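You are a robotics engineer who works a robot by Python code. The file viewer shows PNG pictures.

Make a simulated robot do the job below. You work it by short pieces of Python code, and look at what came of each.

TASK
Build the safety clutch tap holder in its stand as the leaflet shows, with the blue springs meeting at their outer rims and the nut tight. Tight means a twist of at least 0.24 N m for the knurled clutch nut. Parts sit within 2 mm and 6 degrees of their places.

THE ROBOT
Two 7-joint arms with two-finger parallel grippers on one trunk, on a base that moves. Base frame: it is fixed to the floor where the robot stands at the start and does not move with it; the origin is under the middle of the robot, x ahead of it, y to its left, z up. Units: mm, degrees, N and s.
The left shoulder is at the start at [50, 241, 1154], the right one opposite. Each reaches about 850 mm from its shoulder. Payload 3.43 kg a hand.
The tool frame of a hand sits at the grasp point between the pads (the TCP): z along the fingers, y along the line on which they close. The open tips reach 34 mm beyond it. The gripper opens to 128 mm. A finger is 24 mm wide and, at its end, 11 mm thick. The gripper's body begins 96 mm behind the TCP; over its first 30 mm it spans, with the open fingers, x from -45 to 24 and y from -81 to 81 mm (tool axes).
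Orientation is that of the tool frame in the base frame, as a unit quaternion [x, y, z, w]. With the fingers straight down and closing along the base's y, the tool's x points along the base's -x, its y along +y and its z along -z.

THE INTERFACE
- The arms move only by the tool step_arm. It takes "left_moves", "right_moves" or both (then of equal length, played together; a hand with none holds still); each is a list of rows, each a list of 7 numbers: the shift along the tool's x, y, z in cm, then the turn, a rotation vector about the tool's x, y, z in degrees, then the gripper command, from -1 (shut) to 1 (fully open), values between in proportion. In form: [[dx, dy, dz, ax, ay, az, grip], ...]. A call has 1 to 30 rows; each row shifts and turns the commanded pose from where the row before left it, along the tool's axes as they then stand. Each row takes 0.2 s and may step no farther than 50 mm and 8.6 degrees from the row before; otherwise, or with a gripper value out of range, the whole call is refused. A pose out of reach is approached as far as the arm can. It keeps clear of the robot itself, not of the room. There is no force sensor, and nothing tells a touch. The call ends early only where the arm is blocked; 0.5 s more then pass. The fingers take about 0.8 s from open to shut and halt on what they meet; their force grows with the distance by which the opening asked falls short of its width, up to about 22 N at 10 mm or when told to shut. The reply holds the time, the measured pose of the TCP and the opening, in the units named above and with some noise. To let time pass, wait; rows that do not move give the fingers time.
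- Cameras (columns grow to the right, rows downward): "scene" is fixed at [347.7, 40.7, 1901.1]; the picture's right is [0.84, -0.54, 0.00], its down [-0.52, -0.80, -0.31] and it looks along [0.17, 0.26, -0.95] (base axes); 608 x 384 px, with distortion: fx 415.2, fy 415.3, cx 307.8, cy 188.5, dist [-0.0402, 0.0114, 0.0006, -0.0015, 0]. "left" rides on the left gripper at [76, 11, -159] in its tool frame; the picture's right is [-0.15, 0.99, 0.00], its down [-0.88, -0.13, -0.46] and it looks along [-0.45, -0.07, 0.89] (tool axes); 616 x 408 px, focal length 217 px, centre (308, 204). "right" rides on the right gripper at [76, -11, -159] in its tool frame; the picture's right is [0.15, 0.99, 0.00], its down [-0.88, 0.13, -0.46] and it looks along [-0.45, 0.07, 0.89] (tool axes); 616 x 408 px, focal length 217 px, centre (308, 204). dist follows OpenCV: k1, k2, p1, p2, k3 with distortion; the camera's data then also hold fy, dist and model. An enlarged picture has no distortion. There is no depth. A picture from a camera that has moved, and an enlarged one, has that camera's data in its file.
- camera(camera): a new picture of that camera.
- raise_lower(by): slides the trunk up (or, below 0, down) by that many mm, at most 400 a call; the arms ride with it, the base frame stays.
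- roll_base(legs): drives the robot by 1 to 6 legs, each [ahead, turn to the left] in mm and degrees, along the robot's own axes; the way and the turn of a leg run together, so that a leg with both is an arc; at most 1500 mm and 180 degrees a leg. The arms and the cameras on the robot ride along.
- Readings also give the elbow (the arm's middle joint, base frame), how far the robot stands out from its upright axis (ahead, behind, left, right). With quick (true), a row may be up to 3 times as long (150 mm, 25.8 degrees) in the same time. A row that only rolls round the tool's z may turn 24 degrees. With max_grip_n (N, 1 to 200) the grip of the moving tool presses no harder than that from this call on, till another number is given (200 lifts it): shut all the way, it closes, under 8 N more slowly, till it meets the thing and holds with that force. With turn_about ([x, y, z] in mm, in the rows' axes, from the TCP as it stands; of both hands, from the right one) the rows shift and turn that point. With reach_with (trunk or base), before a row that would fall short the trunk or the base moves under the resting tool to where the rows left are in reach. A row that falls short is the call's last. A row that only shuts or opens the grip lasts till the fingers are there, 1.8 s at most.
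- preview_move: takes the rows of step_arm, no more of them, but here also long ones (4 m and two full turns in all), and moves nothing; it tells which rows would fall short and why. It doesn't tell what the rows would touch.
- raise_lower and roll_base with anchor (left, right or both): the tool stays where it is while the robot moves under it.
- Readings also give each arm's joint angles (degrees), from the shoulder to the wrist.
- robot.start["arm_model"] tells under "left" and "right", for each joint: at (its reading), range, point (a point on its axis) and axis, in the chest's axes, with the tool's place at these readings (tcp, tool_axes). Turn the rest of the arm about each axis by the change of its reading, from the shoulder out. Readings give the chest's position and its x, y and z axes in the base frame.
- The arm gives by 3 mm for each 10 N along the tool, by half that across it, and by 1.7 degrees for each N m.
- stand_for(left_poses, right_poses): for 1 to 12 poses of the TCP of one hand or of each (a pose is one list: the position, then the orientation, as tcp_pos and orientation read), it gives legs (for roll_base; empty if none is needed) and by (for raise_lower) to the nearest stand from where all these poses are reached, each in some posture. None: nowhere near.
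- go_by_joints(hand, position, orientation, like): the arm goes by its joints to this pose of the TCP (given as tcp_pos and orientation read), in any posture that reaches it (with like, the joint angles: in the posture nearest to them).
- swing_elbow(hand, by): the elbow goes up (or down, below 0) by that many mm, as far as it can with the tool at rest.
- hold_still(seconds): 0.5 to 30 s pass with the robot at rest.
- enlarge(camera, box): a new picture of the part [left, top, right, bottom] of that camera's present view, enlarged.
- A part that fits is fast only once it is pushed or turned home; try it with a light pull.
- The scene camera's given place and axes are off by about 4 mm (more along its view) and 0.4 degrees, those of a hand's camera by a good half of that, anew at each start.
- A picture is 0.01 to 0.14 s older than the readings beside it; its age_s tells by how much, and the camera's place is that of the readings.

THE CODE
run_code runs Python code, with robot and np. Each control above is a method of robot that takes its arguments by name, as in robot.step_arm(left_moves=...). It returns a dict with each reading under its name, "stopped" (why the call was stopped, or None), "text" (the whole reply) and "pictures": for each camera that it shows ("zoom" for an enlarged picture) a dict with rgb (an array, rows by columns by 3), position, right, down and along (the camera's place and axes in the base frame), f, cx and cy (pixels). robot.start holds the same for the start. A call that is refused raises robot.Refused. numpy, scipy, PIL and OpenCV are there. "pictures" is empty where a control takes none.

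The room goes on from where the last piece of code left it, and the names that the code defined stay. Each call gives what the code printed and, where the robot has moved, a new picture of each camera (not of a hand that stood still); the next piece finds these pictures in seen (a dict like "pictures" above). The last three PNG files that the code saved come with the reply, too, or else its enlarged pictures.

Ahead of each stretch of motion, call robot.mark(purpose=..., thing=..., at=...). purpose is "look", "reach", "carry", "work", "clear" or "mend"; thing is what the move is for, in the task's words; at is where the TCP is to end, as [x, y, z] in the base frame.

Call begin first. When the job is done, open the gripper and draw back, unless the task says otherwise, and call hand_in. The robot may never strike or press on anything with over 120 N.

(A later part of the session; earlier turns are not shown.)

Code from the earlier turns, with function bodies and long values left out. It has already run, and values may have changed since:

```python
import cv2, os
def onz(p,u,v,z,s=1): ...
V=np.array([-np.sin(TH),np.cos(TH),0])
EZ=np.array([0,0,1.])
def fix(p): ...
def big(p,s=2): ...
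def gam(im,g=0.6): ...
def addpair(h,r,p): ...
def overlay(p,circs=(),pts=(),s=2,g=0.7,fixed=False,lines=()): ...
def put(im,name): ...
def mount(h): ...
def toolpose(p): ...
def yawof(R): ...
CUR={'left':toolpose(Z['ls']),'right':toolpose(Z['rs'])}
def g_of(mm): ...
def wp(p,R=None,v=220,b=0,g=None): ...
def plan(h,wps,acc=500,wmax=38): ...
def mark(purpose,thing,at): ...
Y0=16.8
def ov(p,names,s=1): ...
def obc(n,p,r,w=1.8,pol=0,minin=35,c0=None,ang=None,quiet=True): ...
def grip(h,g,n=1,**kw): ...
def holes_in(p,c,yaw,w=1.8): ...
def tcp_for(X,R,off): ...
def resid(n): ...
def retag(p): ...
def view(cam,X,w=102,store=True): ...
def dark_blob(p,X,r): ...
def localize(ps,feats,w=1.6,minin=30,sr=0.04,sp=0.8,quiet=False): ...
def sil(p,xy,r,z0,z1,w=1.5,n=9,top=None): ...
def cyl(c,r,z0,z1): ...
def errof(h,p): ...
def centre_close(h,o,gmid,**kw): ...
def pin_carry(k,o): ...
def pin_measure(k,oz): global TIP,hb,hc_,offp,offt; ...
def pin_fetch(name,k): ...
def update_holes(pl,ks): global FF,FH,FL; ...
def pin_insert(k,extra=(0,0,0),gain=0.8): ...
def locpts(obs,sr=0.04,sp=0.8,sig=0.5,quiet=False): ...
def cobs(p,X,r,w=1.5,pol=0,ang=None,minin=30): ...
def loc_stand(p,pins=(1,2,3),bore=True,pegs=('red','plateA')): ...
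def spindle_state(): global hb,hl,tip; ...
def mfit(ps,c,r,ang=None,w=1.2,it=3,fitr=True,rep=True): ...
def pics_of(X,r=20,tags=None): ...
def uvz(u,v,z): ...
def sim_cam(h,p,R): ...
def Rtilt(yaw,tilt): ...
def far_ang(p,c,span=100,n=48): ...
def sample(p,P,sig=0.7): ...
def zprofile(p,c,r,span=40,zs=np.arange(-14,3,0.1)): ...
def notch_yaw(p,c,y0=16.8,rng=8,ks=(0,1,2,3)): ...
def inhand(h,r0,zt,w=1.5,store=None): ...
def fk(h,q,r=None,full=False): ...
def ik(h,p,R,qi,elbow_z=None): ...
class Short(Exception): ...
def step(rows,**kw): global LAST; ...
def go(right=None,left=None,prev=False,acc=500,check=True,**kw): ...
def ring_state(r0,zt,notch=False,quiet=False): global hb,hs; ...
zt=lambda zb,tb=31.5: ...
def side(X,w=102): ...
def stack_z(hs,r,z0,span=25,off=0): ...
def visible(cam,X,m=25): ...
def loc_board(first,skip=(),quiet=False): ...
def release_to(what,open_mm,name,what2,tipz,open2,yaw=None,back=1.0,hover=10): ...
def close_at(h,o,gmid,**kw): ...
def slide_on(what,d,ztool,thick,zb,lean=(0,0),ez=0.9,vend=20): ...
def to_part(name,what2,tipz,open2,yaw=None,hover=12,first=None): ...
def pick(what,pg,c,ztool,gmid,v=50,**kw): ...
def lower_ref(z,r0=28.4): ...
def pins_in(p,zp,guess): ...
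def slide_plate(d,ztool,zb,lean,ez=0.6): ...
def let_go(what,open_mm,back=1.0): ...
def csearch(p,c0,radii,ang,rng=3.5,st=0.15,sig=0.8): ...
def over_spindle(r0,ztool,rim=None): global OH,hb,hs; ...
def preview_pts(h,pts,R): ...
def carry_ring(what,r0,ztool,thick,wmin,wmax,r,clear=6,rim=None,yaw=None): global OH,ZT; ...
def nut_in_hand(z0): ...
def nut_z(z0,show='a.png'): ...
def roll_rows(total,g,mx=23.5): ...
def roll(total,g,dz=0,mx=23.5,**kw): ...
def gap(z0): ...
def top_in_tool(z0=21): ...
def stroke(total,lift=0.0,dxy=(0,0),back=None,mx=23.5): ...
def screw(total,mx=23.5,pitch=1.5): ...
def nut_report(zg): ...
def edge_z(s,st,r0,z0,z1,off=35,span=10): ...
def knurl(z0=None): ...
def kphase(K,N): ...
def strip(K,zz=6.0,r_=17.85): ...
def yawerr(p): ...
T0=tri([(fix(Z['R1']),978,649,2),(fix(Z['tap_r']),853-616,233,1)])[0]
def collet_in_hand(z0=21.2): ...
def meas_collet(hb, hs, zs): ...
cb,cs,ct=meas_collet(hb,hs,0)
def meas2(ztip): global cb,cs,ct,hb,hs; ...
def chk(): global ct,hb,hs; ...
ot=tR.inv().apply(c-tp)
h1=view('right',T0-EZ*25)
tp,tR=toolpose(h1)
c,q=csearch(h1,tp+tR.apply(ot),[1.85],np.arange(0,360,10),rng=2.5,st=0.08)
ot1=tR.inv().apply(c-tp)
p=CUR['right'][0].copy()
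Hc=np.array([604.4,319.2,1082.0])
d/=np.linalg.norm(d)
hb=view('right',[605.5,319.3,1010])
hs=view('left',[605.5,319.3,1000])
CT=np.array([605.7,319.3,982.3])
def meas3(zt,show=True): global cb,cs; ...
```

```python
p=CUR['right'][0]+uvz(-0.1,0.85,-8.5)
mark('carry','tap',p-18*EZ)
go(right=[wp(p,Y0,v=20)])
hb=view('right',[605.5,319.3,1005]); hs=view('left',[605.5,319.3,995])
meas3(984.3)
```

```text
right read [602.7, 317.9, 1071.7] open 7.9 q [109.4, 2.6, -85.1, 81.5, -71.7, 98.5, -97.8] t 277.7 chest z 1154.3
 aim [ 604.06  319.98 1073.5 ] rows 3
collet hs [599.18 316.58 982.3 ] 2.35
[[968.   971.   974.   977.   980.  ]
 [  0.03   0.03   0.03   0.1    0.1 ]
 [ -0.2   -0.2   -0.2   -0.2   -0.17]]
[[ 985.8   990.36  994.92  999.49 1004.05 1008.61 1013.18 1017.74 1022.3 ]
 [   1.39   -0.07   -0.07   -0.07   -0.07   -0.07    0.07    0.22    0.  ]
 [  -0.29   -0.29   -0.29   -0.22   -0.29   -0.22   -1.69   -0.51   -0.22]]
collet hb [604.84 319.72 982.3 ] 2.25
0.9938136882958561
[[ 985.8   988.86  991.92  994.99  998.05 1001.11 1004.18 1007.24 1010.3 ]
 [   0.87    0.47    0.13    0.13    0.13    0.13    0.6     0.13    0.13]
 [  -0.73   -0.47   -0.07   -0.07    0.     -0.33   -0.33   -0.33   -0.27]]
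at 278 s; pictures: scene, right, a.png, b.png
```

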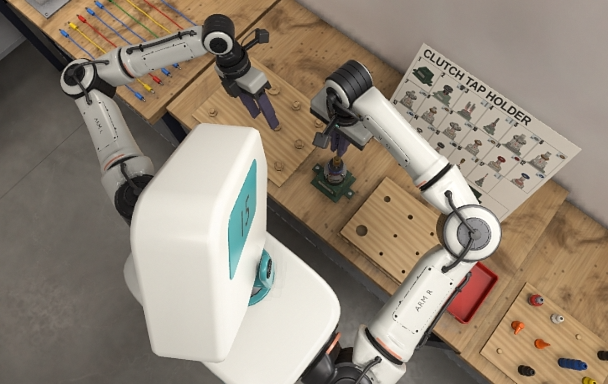

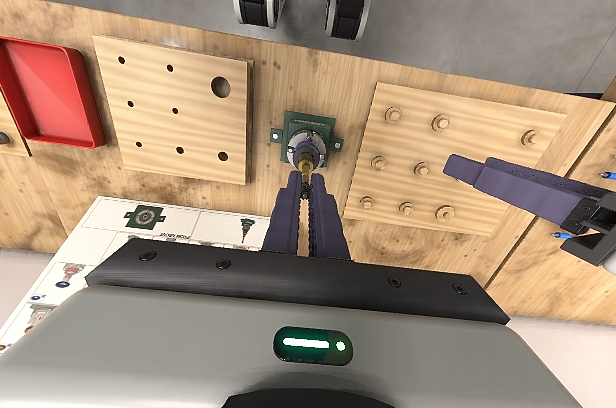

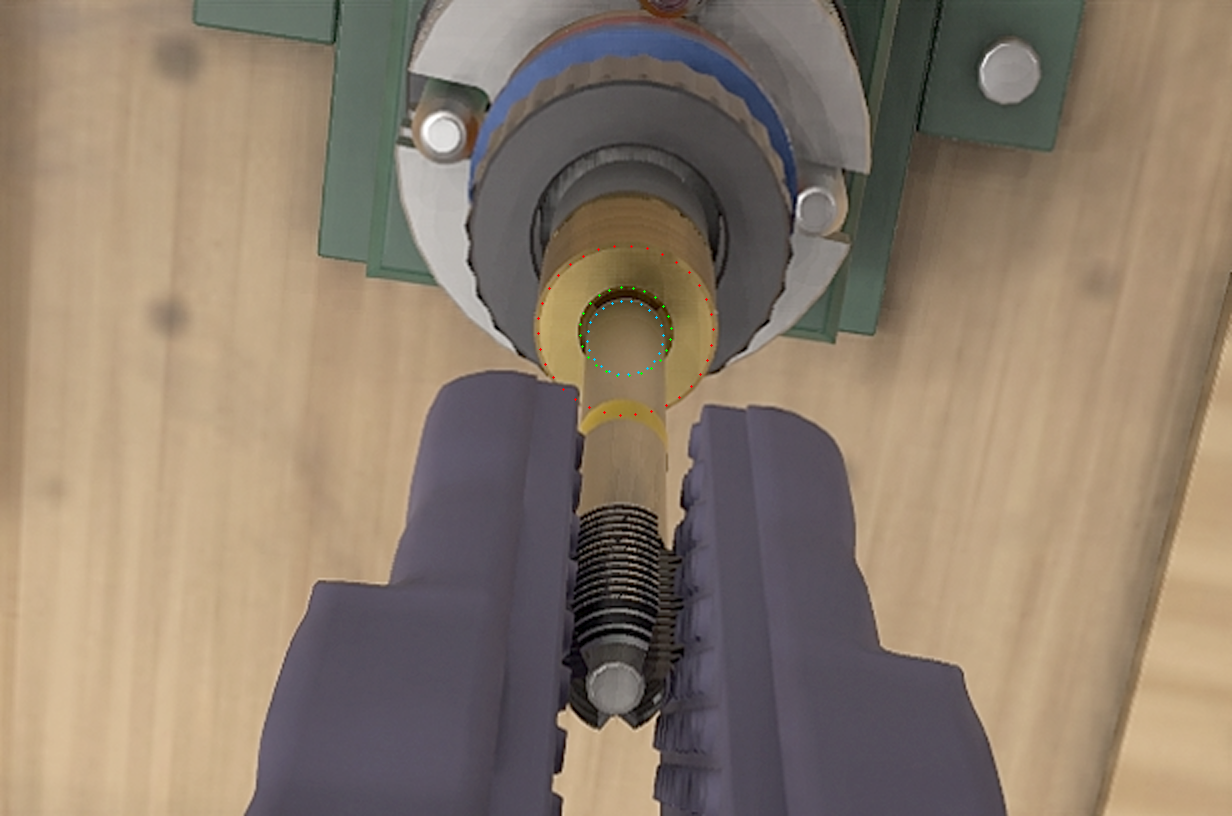

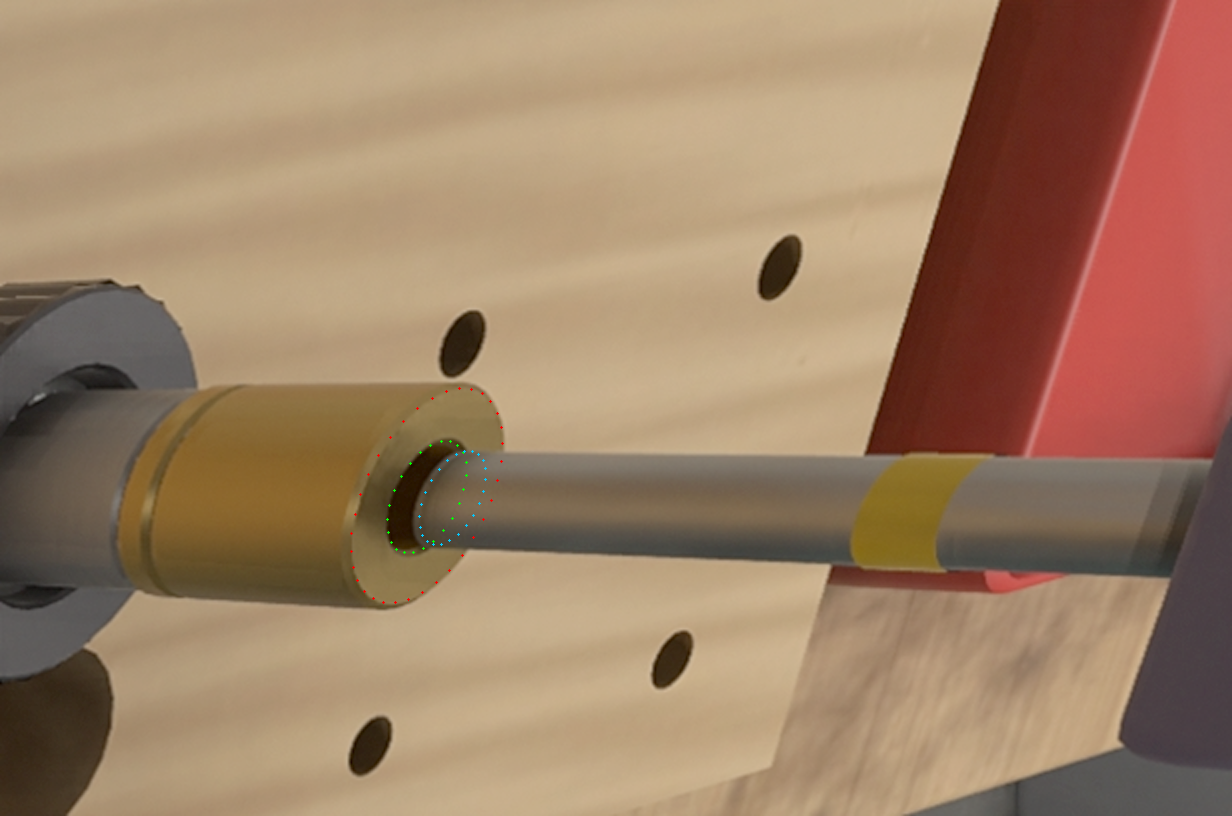

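```python
p=CUR['right'][0]+uvz(0,0,-6.0)
go(right=[wp(p,Y0,v=10)])
hb=view('right',[605.5,319.3,1005]); hs=view('left',[605.5,319.3,995])
meas3(984.3)
tp,tR=toolpose(hb); c,q=csearch(hb,tp+tR.apply(ot1),[1.85],np.arange(0,360,10),rng=2.5,st=0.08); print('top in hand',tR.inv().apply(c-tp),ot1)
```

```text
right read [605.1, 319.2, 1066.2] open 7.9 q [108.9, 2.8, -85.4, 82.1, -72.2, 98.0, -97.6] t 278.7 chest z 1154.3
 aim [ 604.06  319.98 1067.5 ] rows 4
collet hs [599.18 316.5  982.3 ] 2.31
[[968.   971.   974.   977.   980.  ]
 [  0.07   0.07   0.07   0.13   0.1 ]
 [ -0.2   -0.17  -0.17  -0.17  -0.17]]
[[ 985.8   990.36  994.92  999.49 1004.05 1008.61 1013.18 1017.74 1022.3 ]
 [   1.39    0.07    0.07    0.07    0.07    0.15    0.22    0.15    0.07]
 [  -0.15   -0.15   -0.15   -0.15   -0.15   -0.29   -1.69   -1.76   -0.15]]
collet hb [606.44 319.4  982.3 ] 2.27
0.9944269706050052
[[ 985.8   988.86  991.92  994.99  998.05 1001.11 1004.18 1007.24 1010.3 ]
 [   0.8     0.4     0.07    0.13    0.13    0.13    0.47    0.2     1.87]
 [  -0.87   -0.53   -0.07   -0.53   -0.4    -0.4    -0.27    0.27    0.4 ]]
top in hand [-1.21 -0.16  8.49] [-1.14 -0.2   8.49]
at 279 s; pictures: scene, right, a.png, b.png
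```

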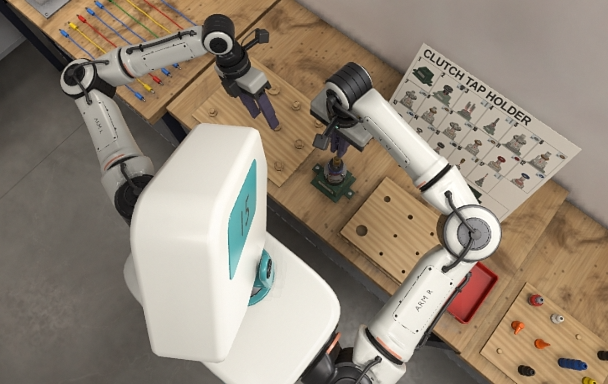

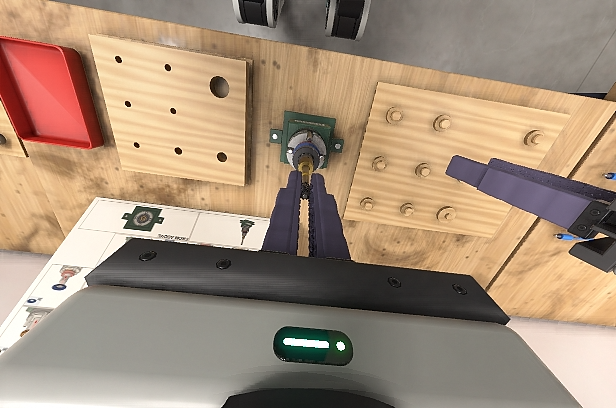

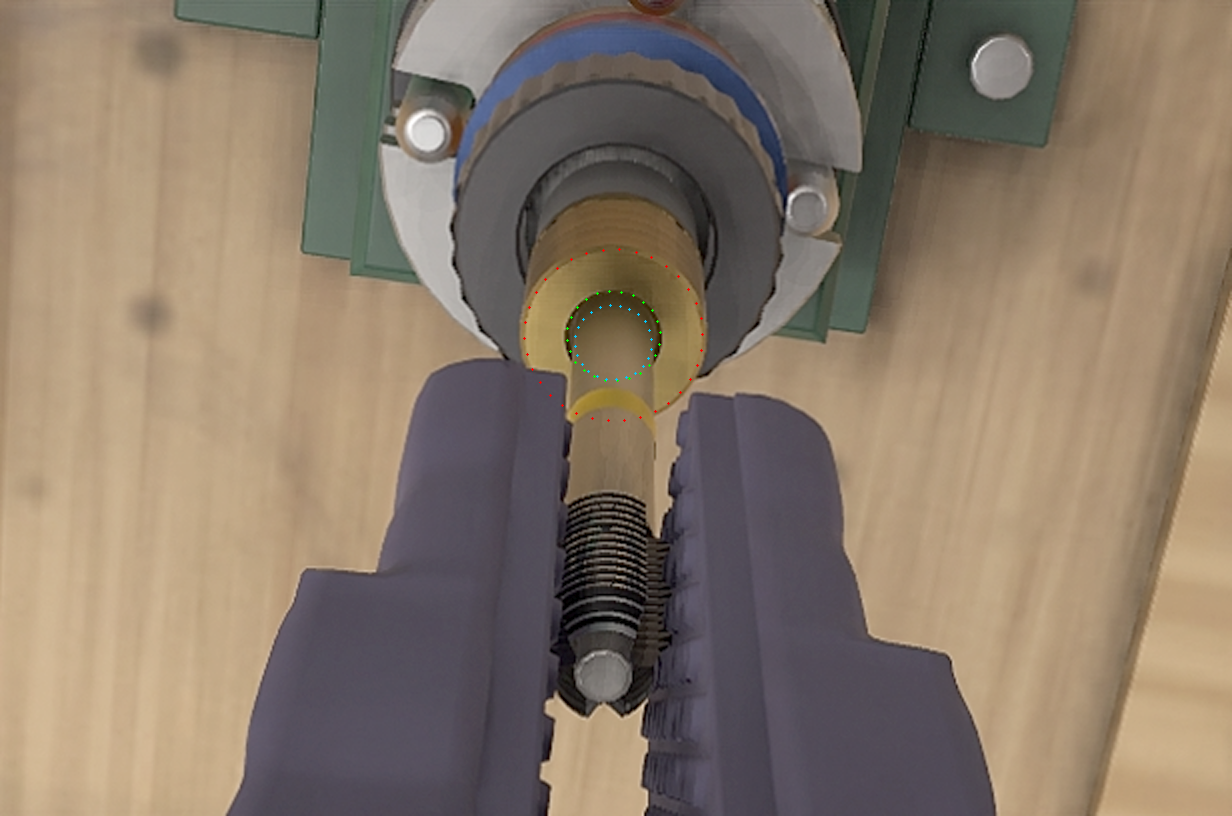

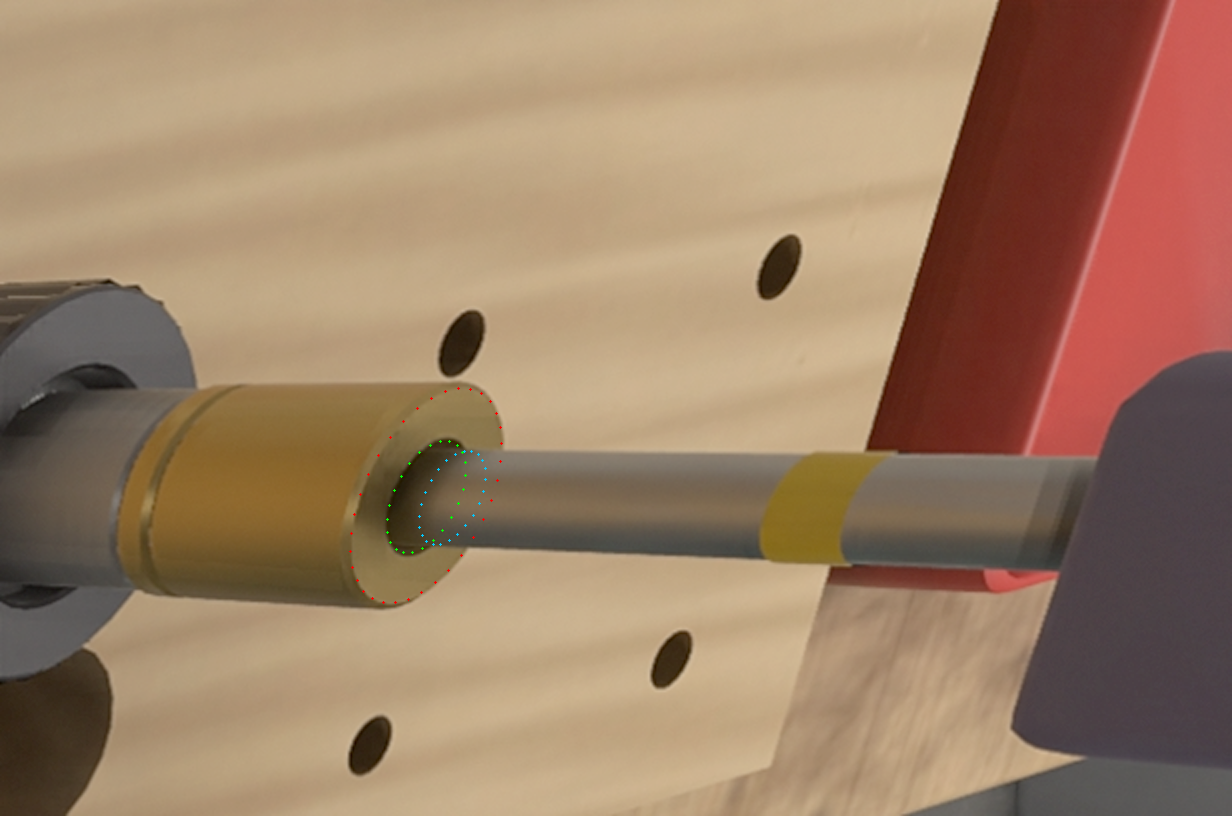

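```python
p=CUR['right'][0]+uvz(0,0,-15.8)
mark('work','tap',p)
go(right=[wp(p,Y0,v=16)])
hb=view('right',[605.5,319.3,1005]); hs=view('left',[605.5,319.3,985])
tp,tR=toolpose(hb); c,q=csearch(hb,tp+tR.apply(ot1),[1.85],np.arange(0,360,10),rng=2.5,st=0.08); print(tp,'top in hand',tR.inv().apply(c-tp),ot1)
put(gam(big(hb,2),0.7),'a.png'); put(gam(big(hs,2),0.7),'b.png')
```

```text
right read [604.3, 318.8, 1053.7] open 7.9 q [107.7, 3.1, -86.2, 83.3, -73.2, 96.7, -97.0] t 280.3 chest z 1154.3
 aim [ 604.06  319.98 1051.7 ] rows 6
[ 603.24  319.51 1056.42] top in hand [-1.21 -0.16  8.49] [-1.14 -0.2   8.49]
at 280 s; pictures: scene, right, a.png, b.png
```

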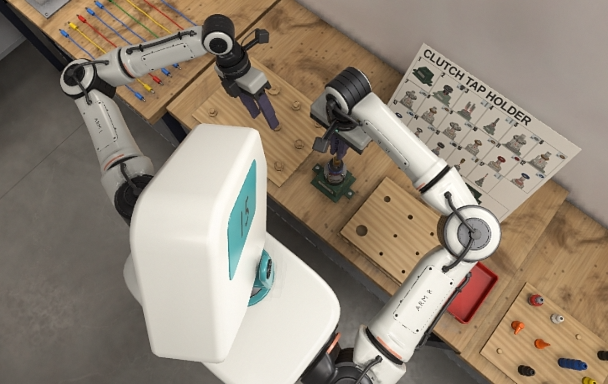

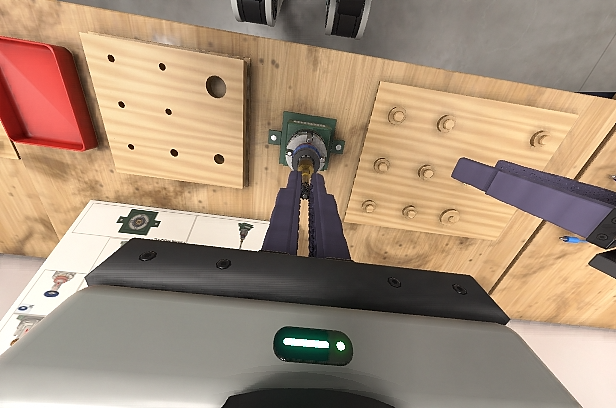

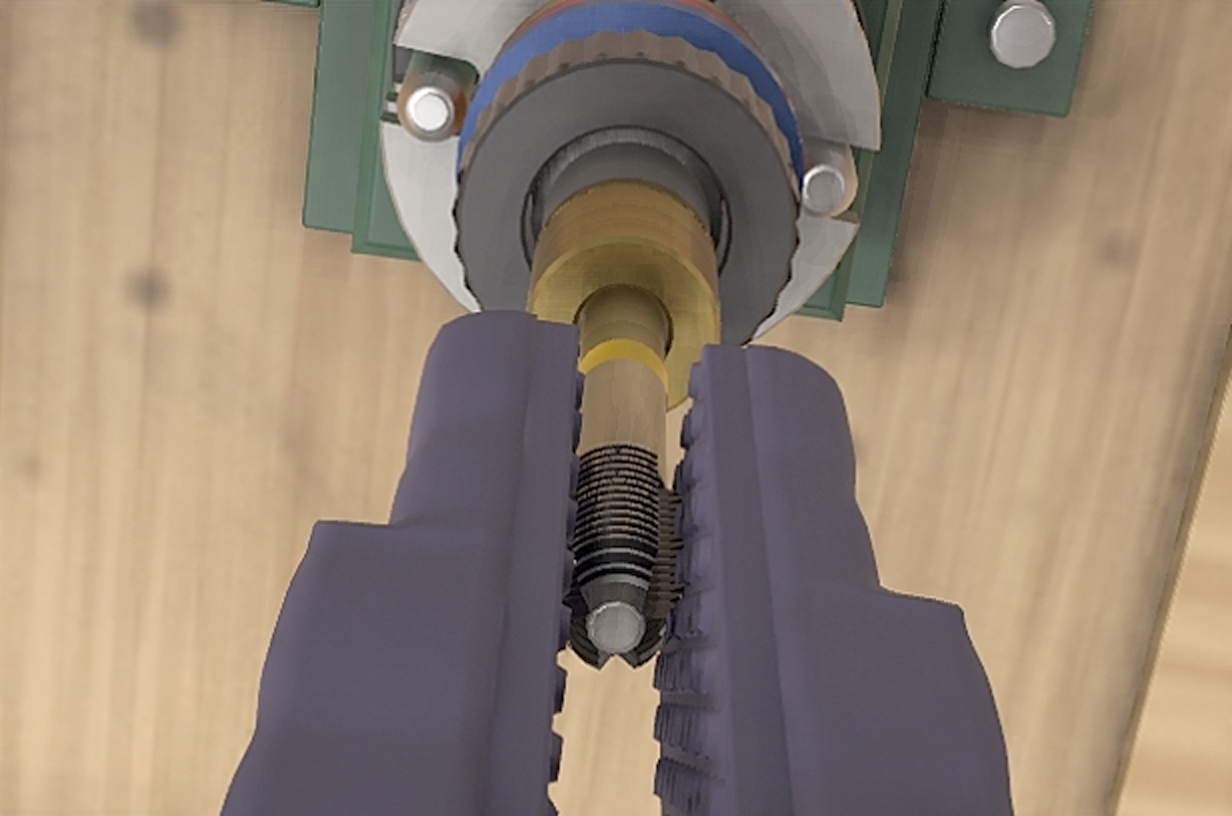

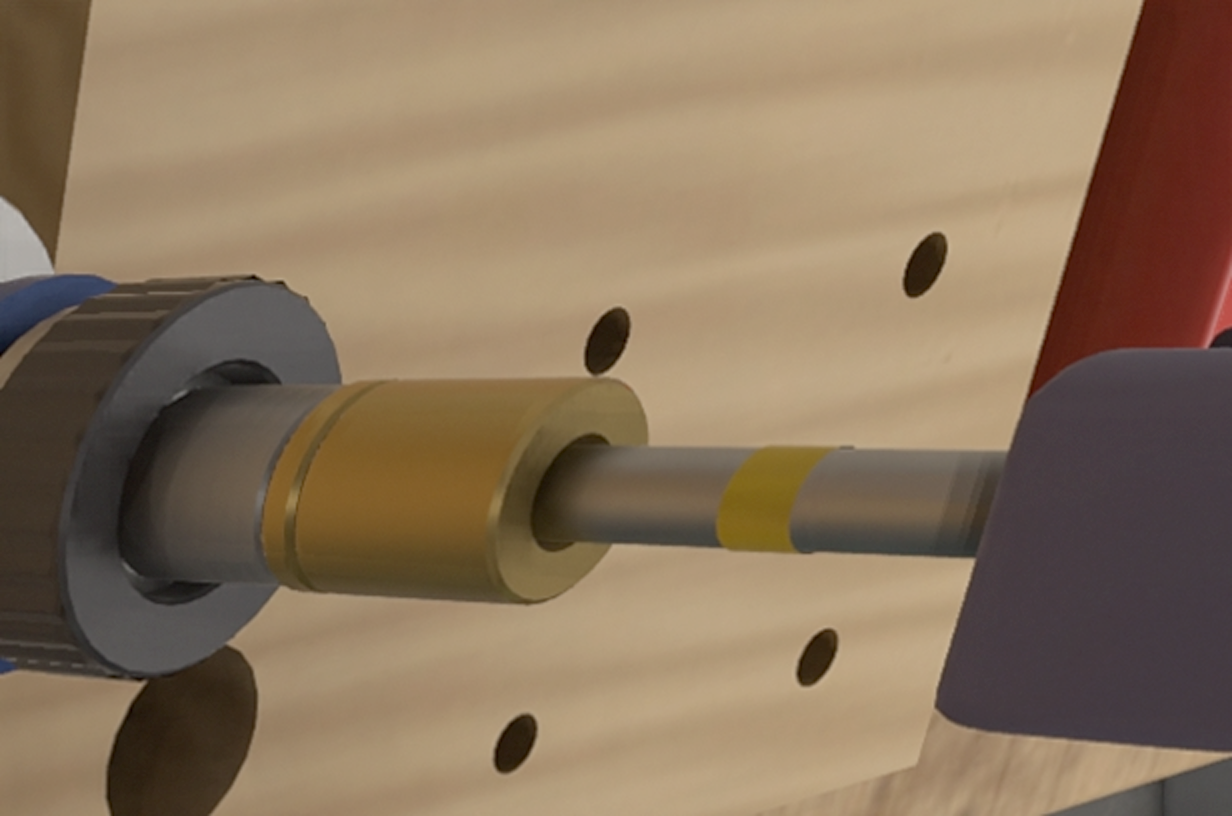

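```python
p,R=CUR['right']; p=p.copy(); E=np.array([625,130,1110.])
mark('clear','tap',E)
step({'right':[[0,0,-0.28,0,0,0,-1.0],[0,0,0,0,0,0,g_of(30)]]}); CUR['right']=(p+2.8*EZ,R)
go(right=[wp(p+EZ*70,Y0,v=140,b=20,g=g_of(60)),wp(E,Y0,v=200,g=g_of(80))])
f1=view('left',[605.5,319.3,1015]); f2=view('left',[605.5,319.3,920]); f3=view('right',[605.5,319.3,965],w=130)
put(gam(big(f1,2),0.7),'a.png'); put(gam(big(f2,2),0.7),'b.png'); put(gam(big(f3,2),0.7),'c.png')
```

```text
right read [603.4, 319.3, 1053.0] open 29.9 q [107.7, 3.1, -86.3, 83.5, -73.3, 96.6, -96.8] t 281.2 chest z 1154.2
right read [624.1, 130.3, 1110.4] open 79.4 q [116.0, 36.9, -83.7, 108.9, -62.8, 103.3, -102.6] t 283.4 chest z 1153.4
 aim [ 625.  130. 1110.] rows 9
at 283 s; pictures: scene, right, a.png, b.png, c.png
```

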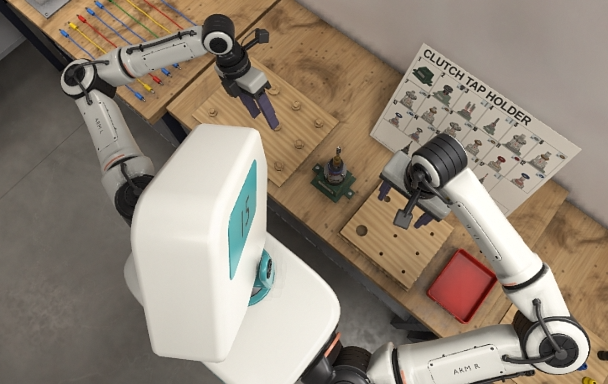

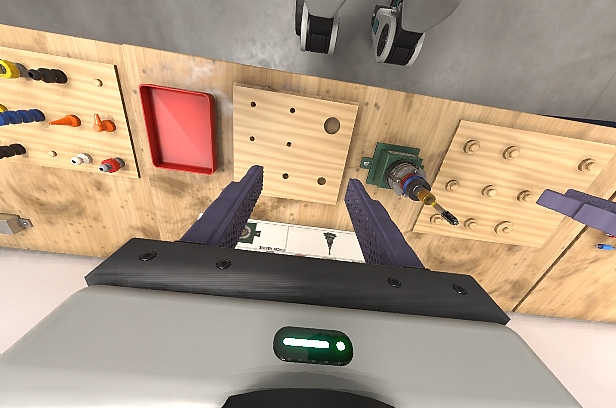

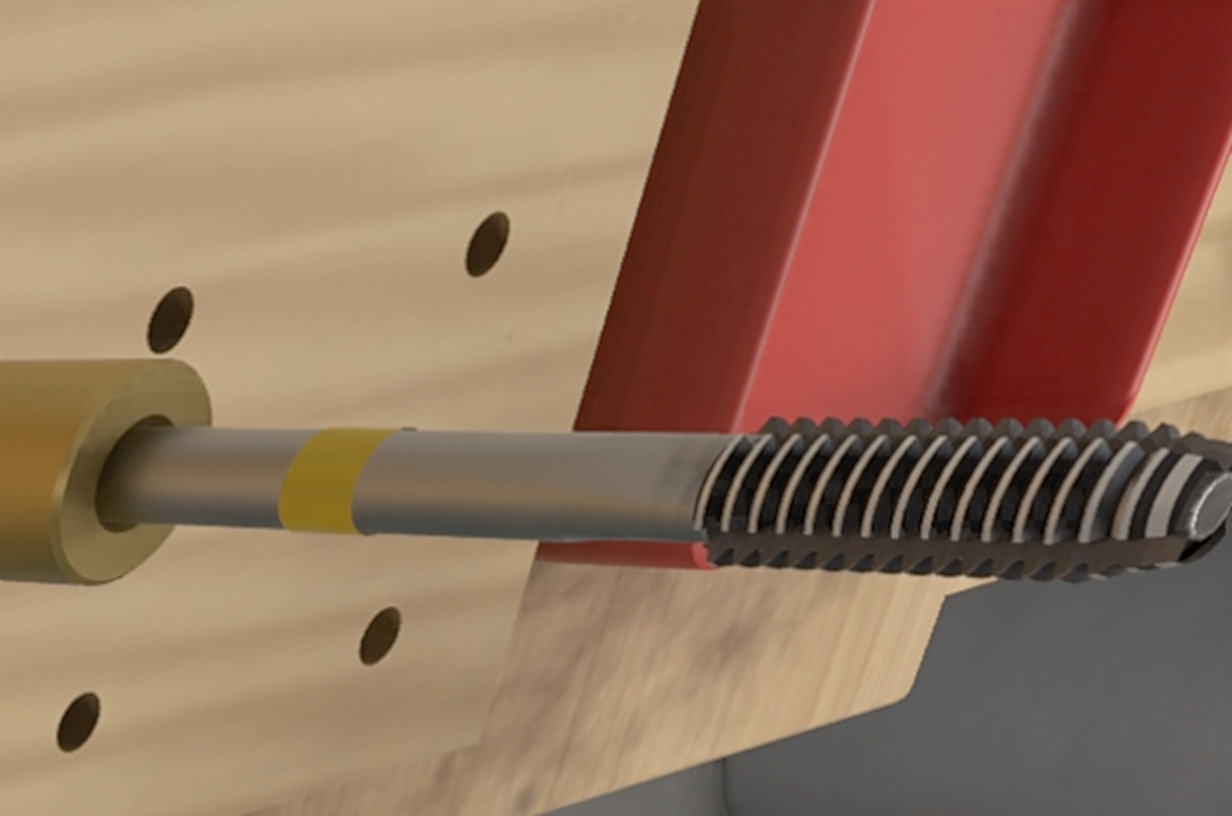

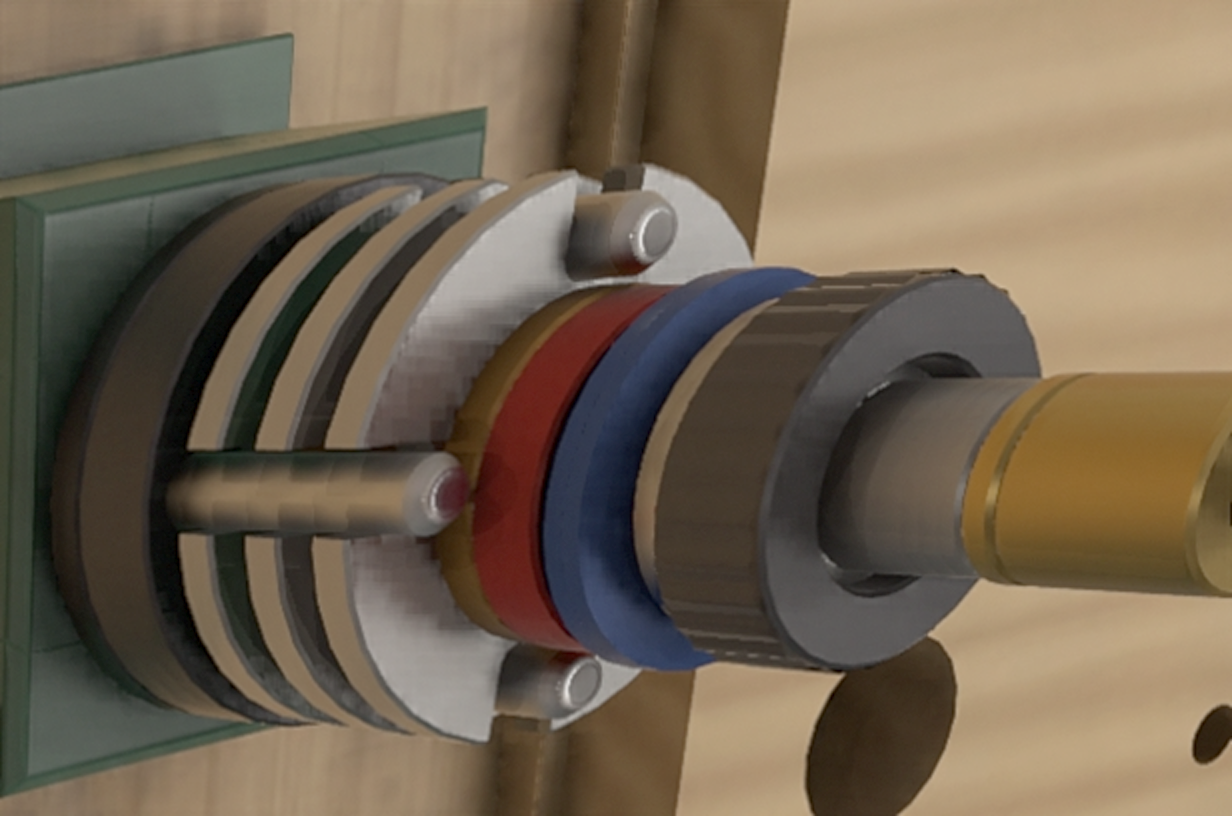

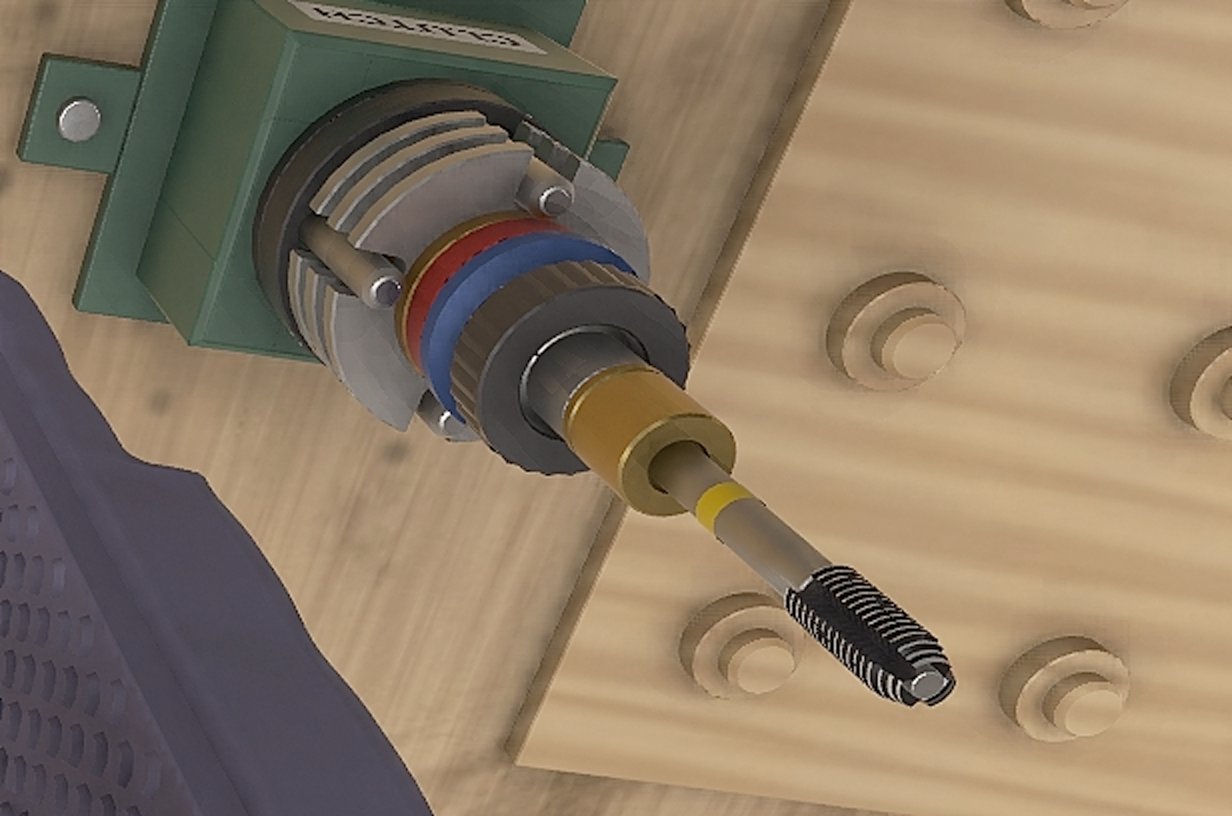

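```python
for p_,c0 in ((f1,CT-[5,2,0]),(f3,CT)):
    c_,q=csearch(p_,c0,[8.55,4.5],far_ang(p_,CT,0,1)[0]+180+np.linspace(-110,110,60),rng=4,st=0.1)
    n_,o=sil(p_,c_,3.8,990,1018,w=1.2,n=6); print(p_['cam'],c_,q); print(np.round(o.T,2))
f3t=onz(fix(f3),927,683,1046.5,2); print('tap top from right cam',f3t)
s0=robot.start['pictures']['scene']['rgb']; s1=robot.camera(camera='scene')['pictures']['scene']['rgb']
put(np.vstack([cv2.resize(s0,None,fx=2,fy=2,interpolation=cv2.INTER_CUBIC),cv2.resize(s1,None,fx=2,fy=2,interpolation=cv2.INTER_CUBIC)]),'a.png')
z=view('scene',[605.5,319.3,930],w=70); put(big(z,2),'b.png')
```

```text
left [600.7 315.1 982.3] 2.33
[[ 990.    995.6  1001.2  1006.8  1012.4  1018.  ]
 [  -0.12   -0.04    0.08   -0.2    -0.08   -0.08]
 [  -0.04   -0.2    -0.2    -0.12    0.04    0.08]]
right [605.8 321.4 982.3] 2.48
[[ 990.    995.6  1001.2  1006.8  1012.4  1018.  ]
 [   0.08    0.2     0.28    0.08    0.12    0.12]
 [   0.     -0.04   -0.12    0.2     0.32    0.48]]
tap top from right cam [ 605.06  320.38 1046.5 ]
at 283 s; pictures: a.png, b.png
```

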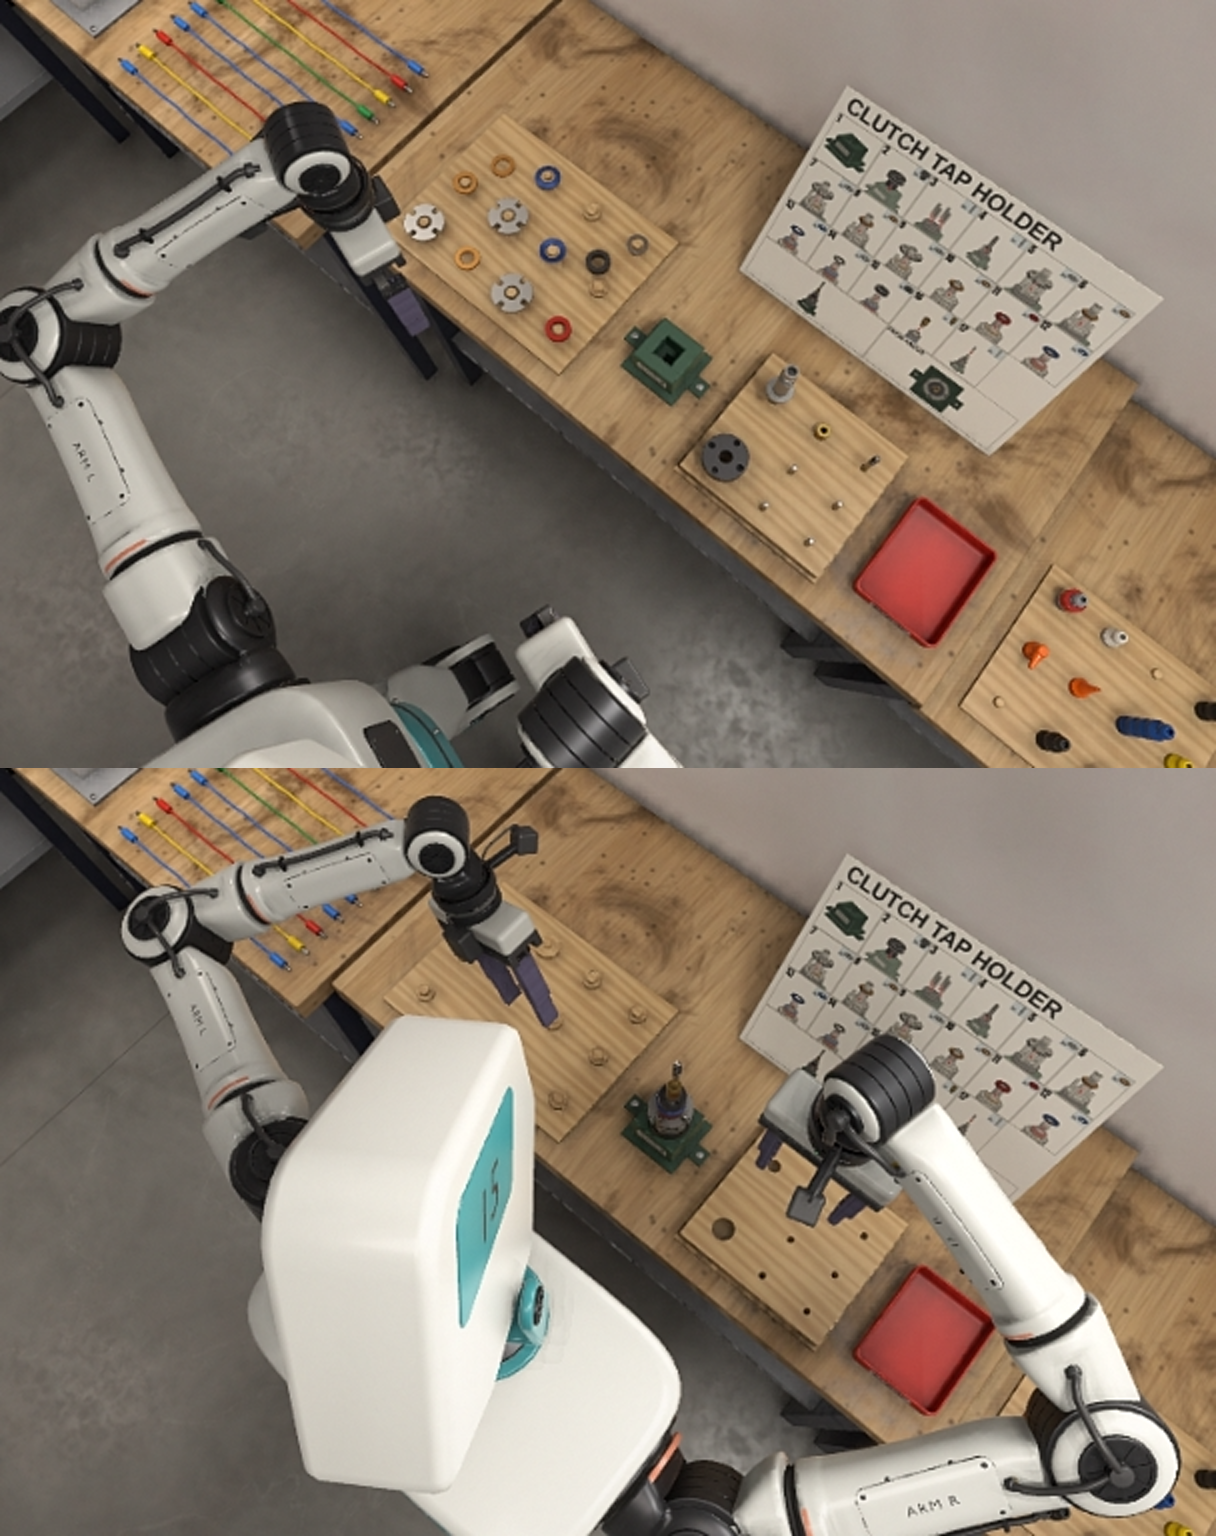

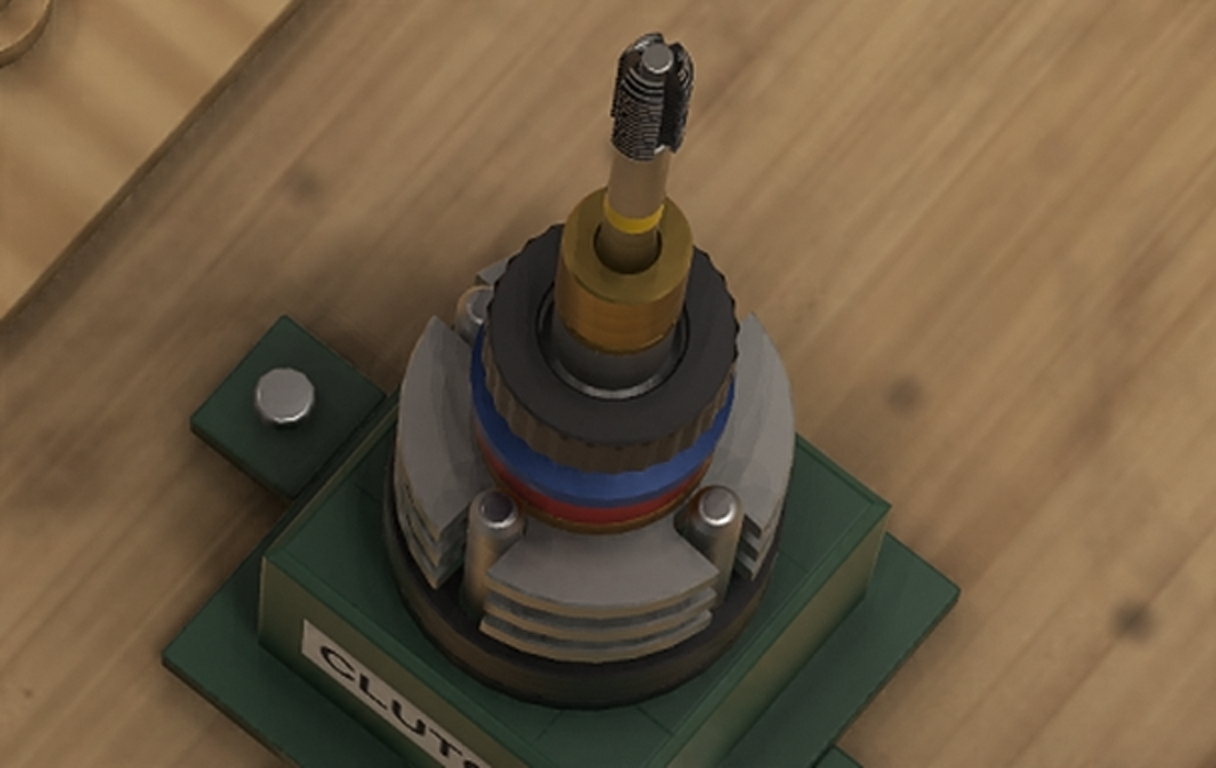

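Request:
hand_in()

```text
Handed in.
```

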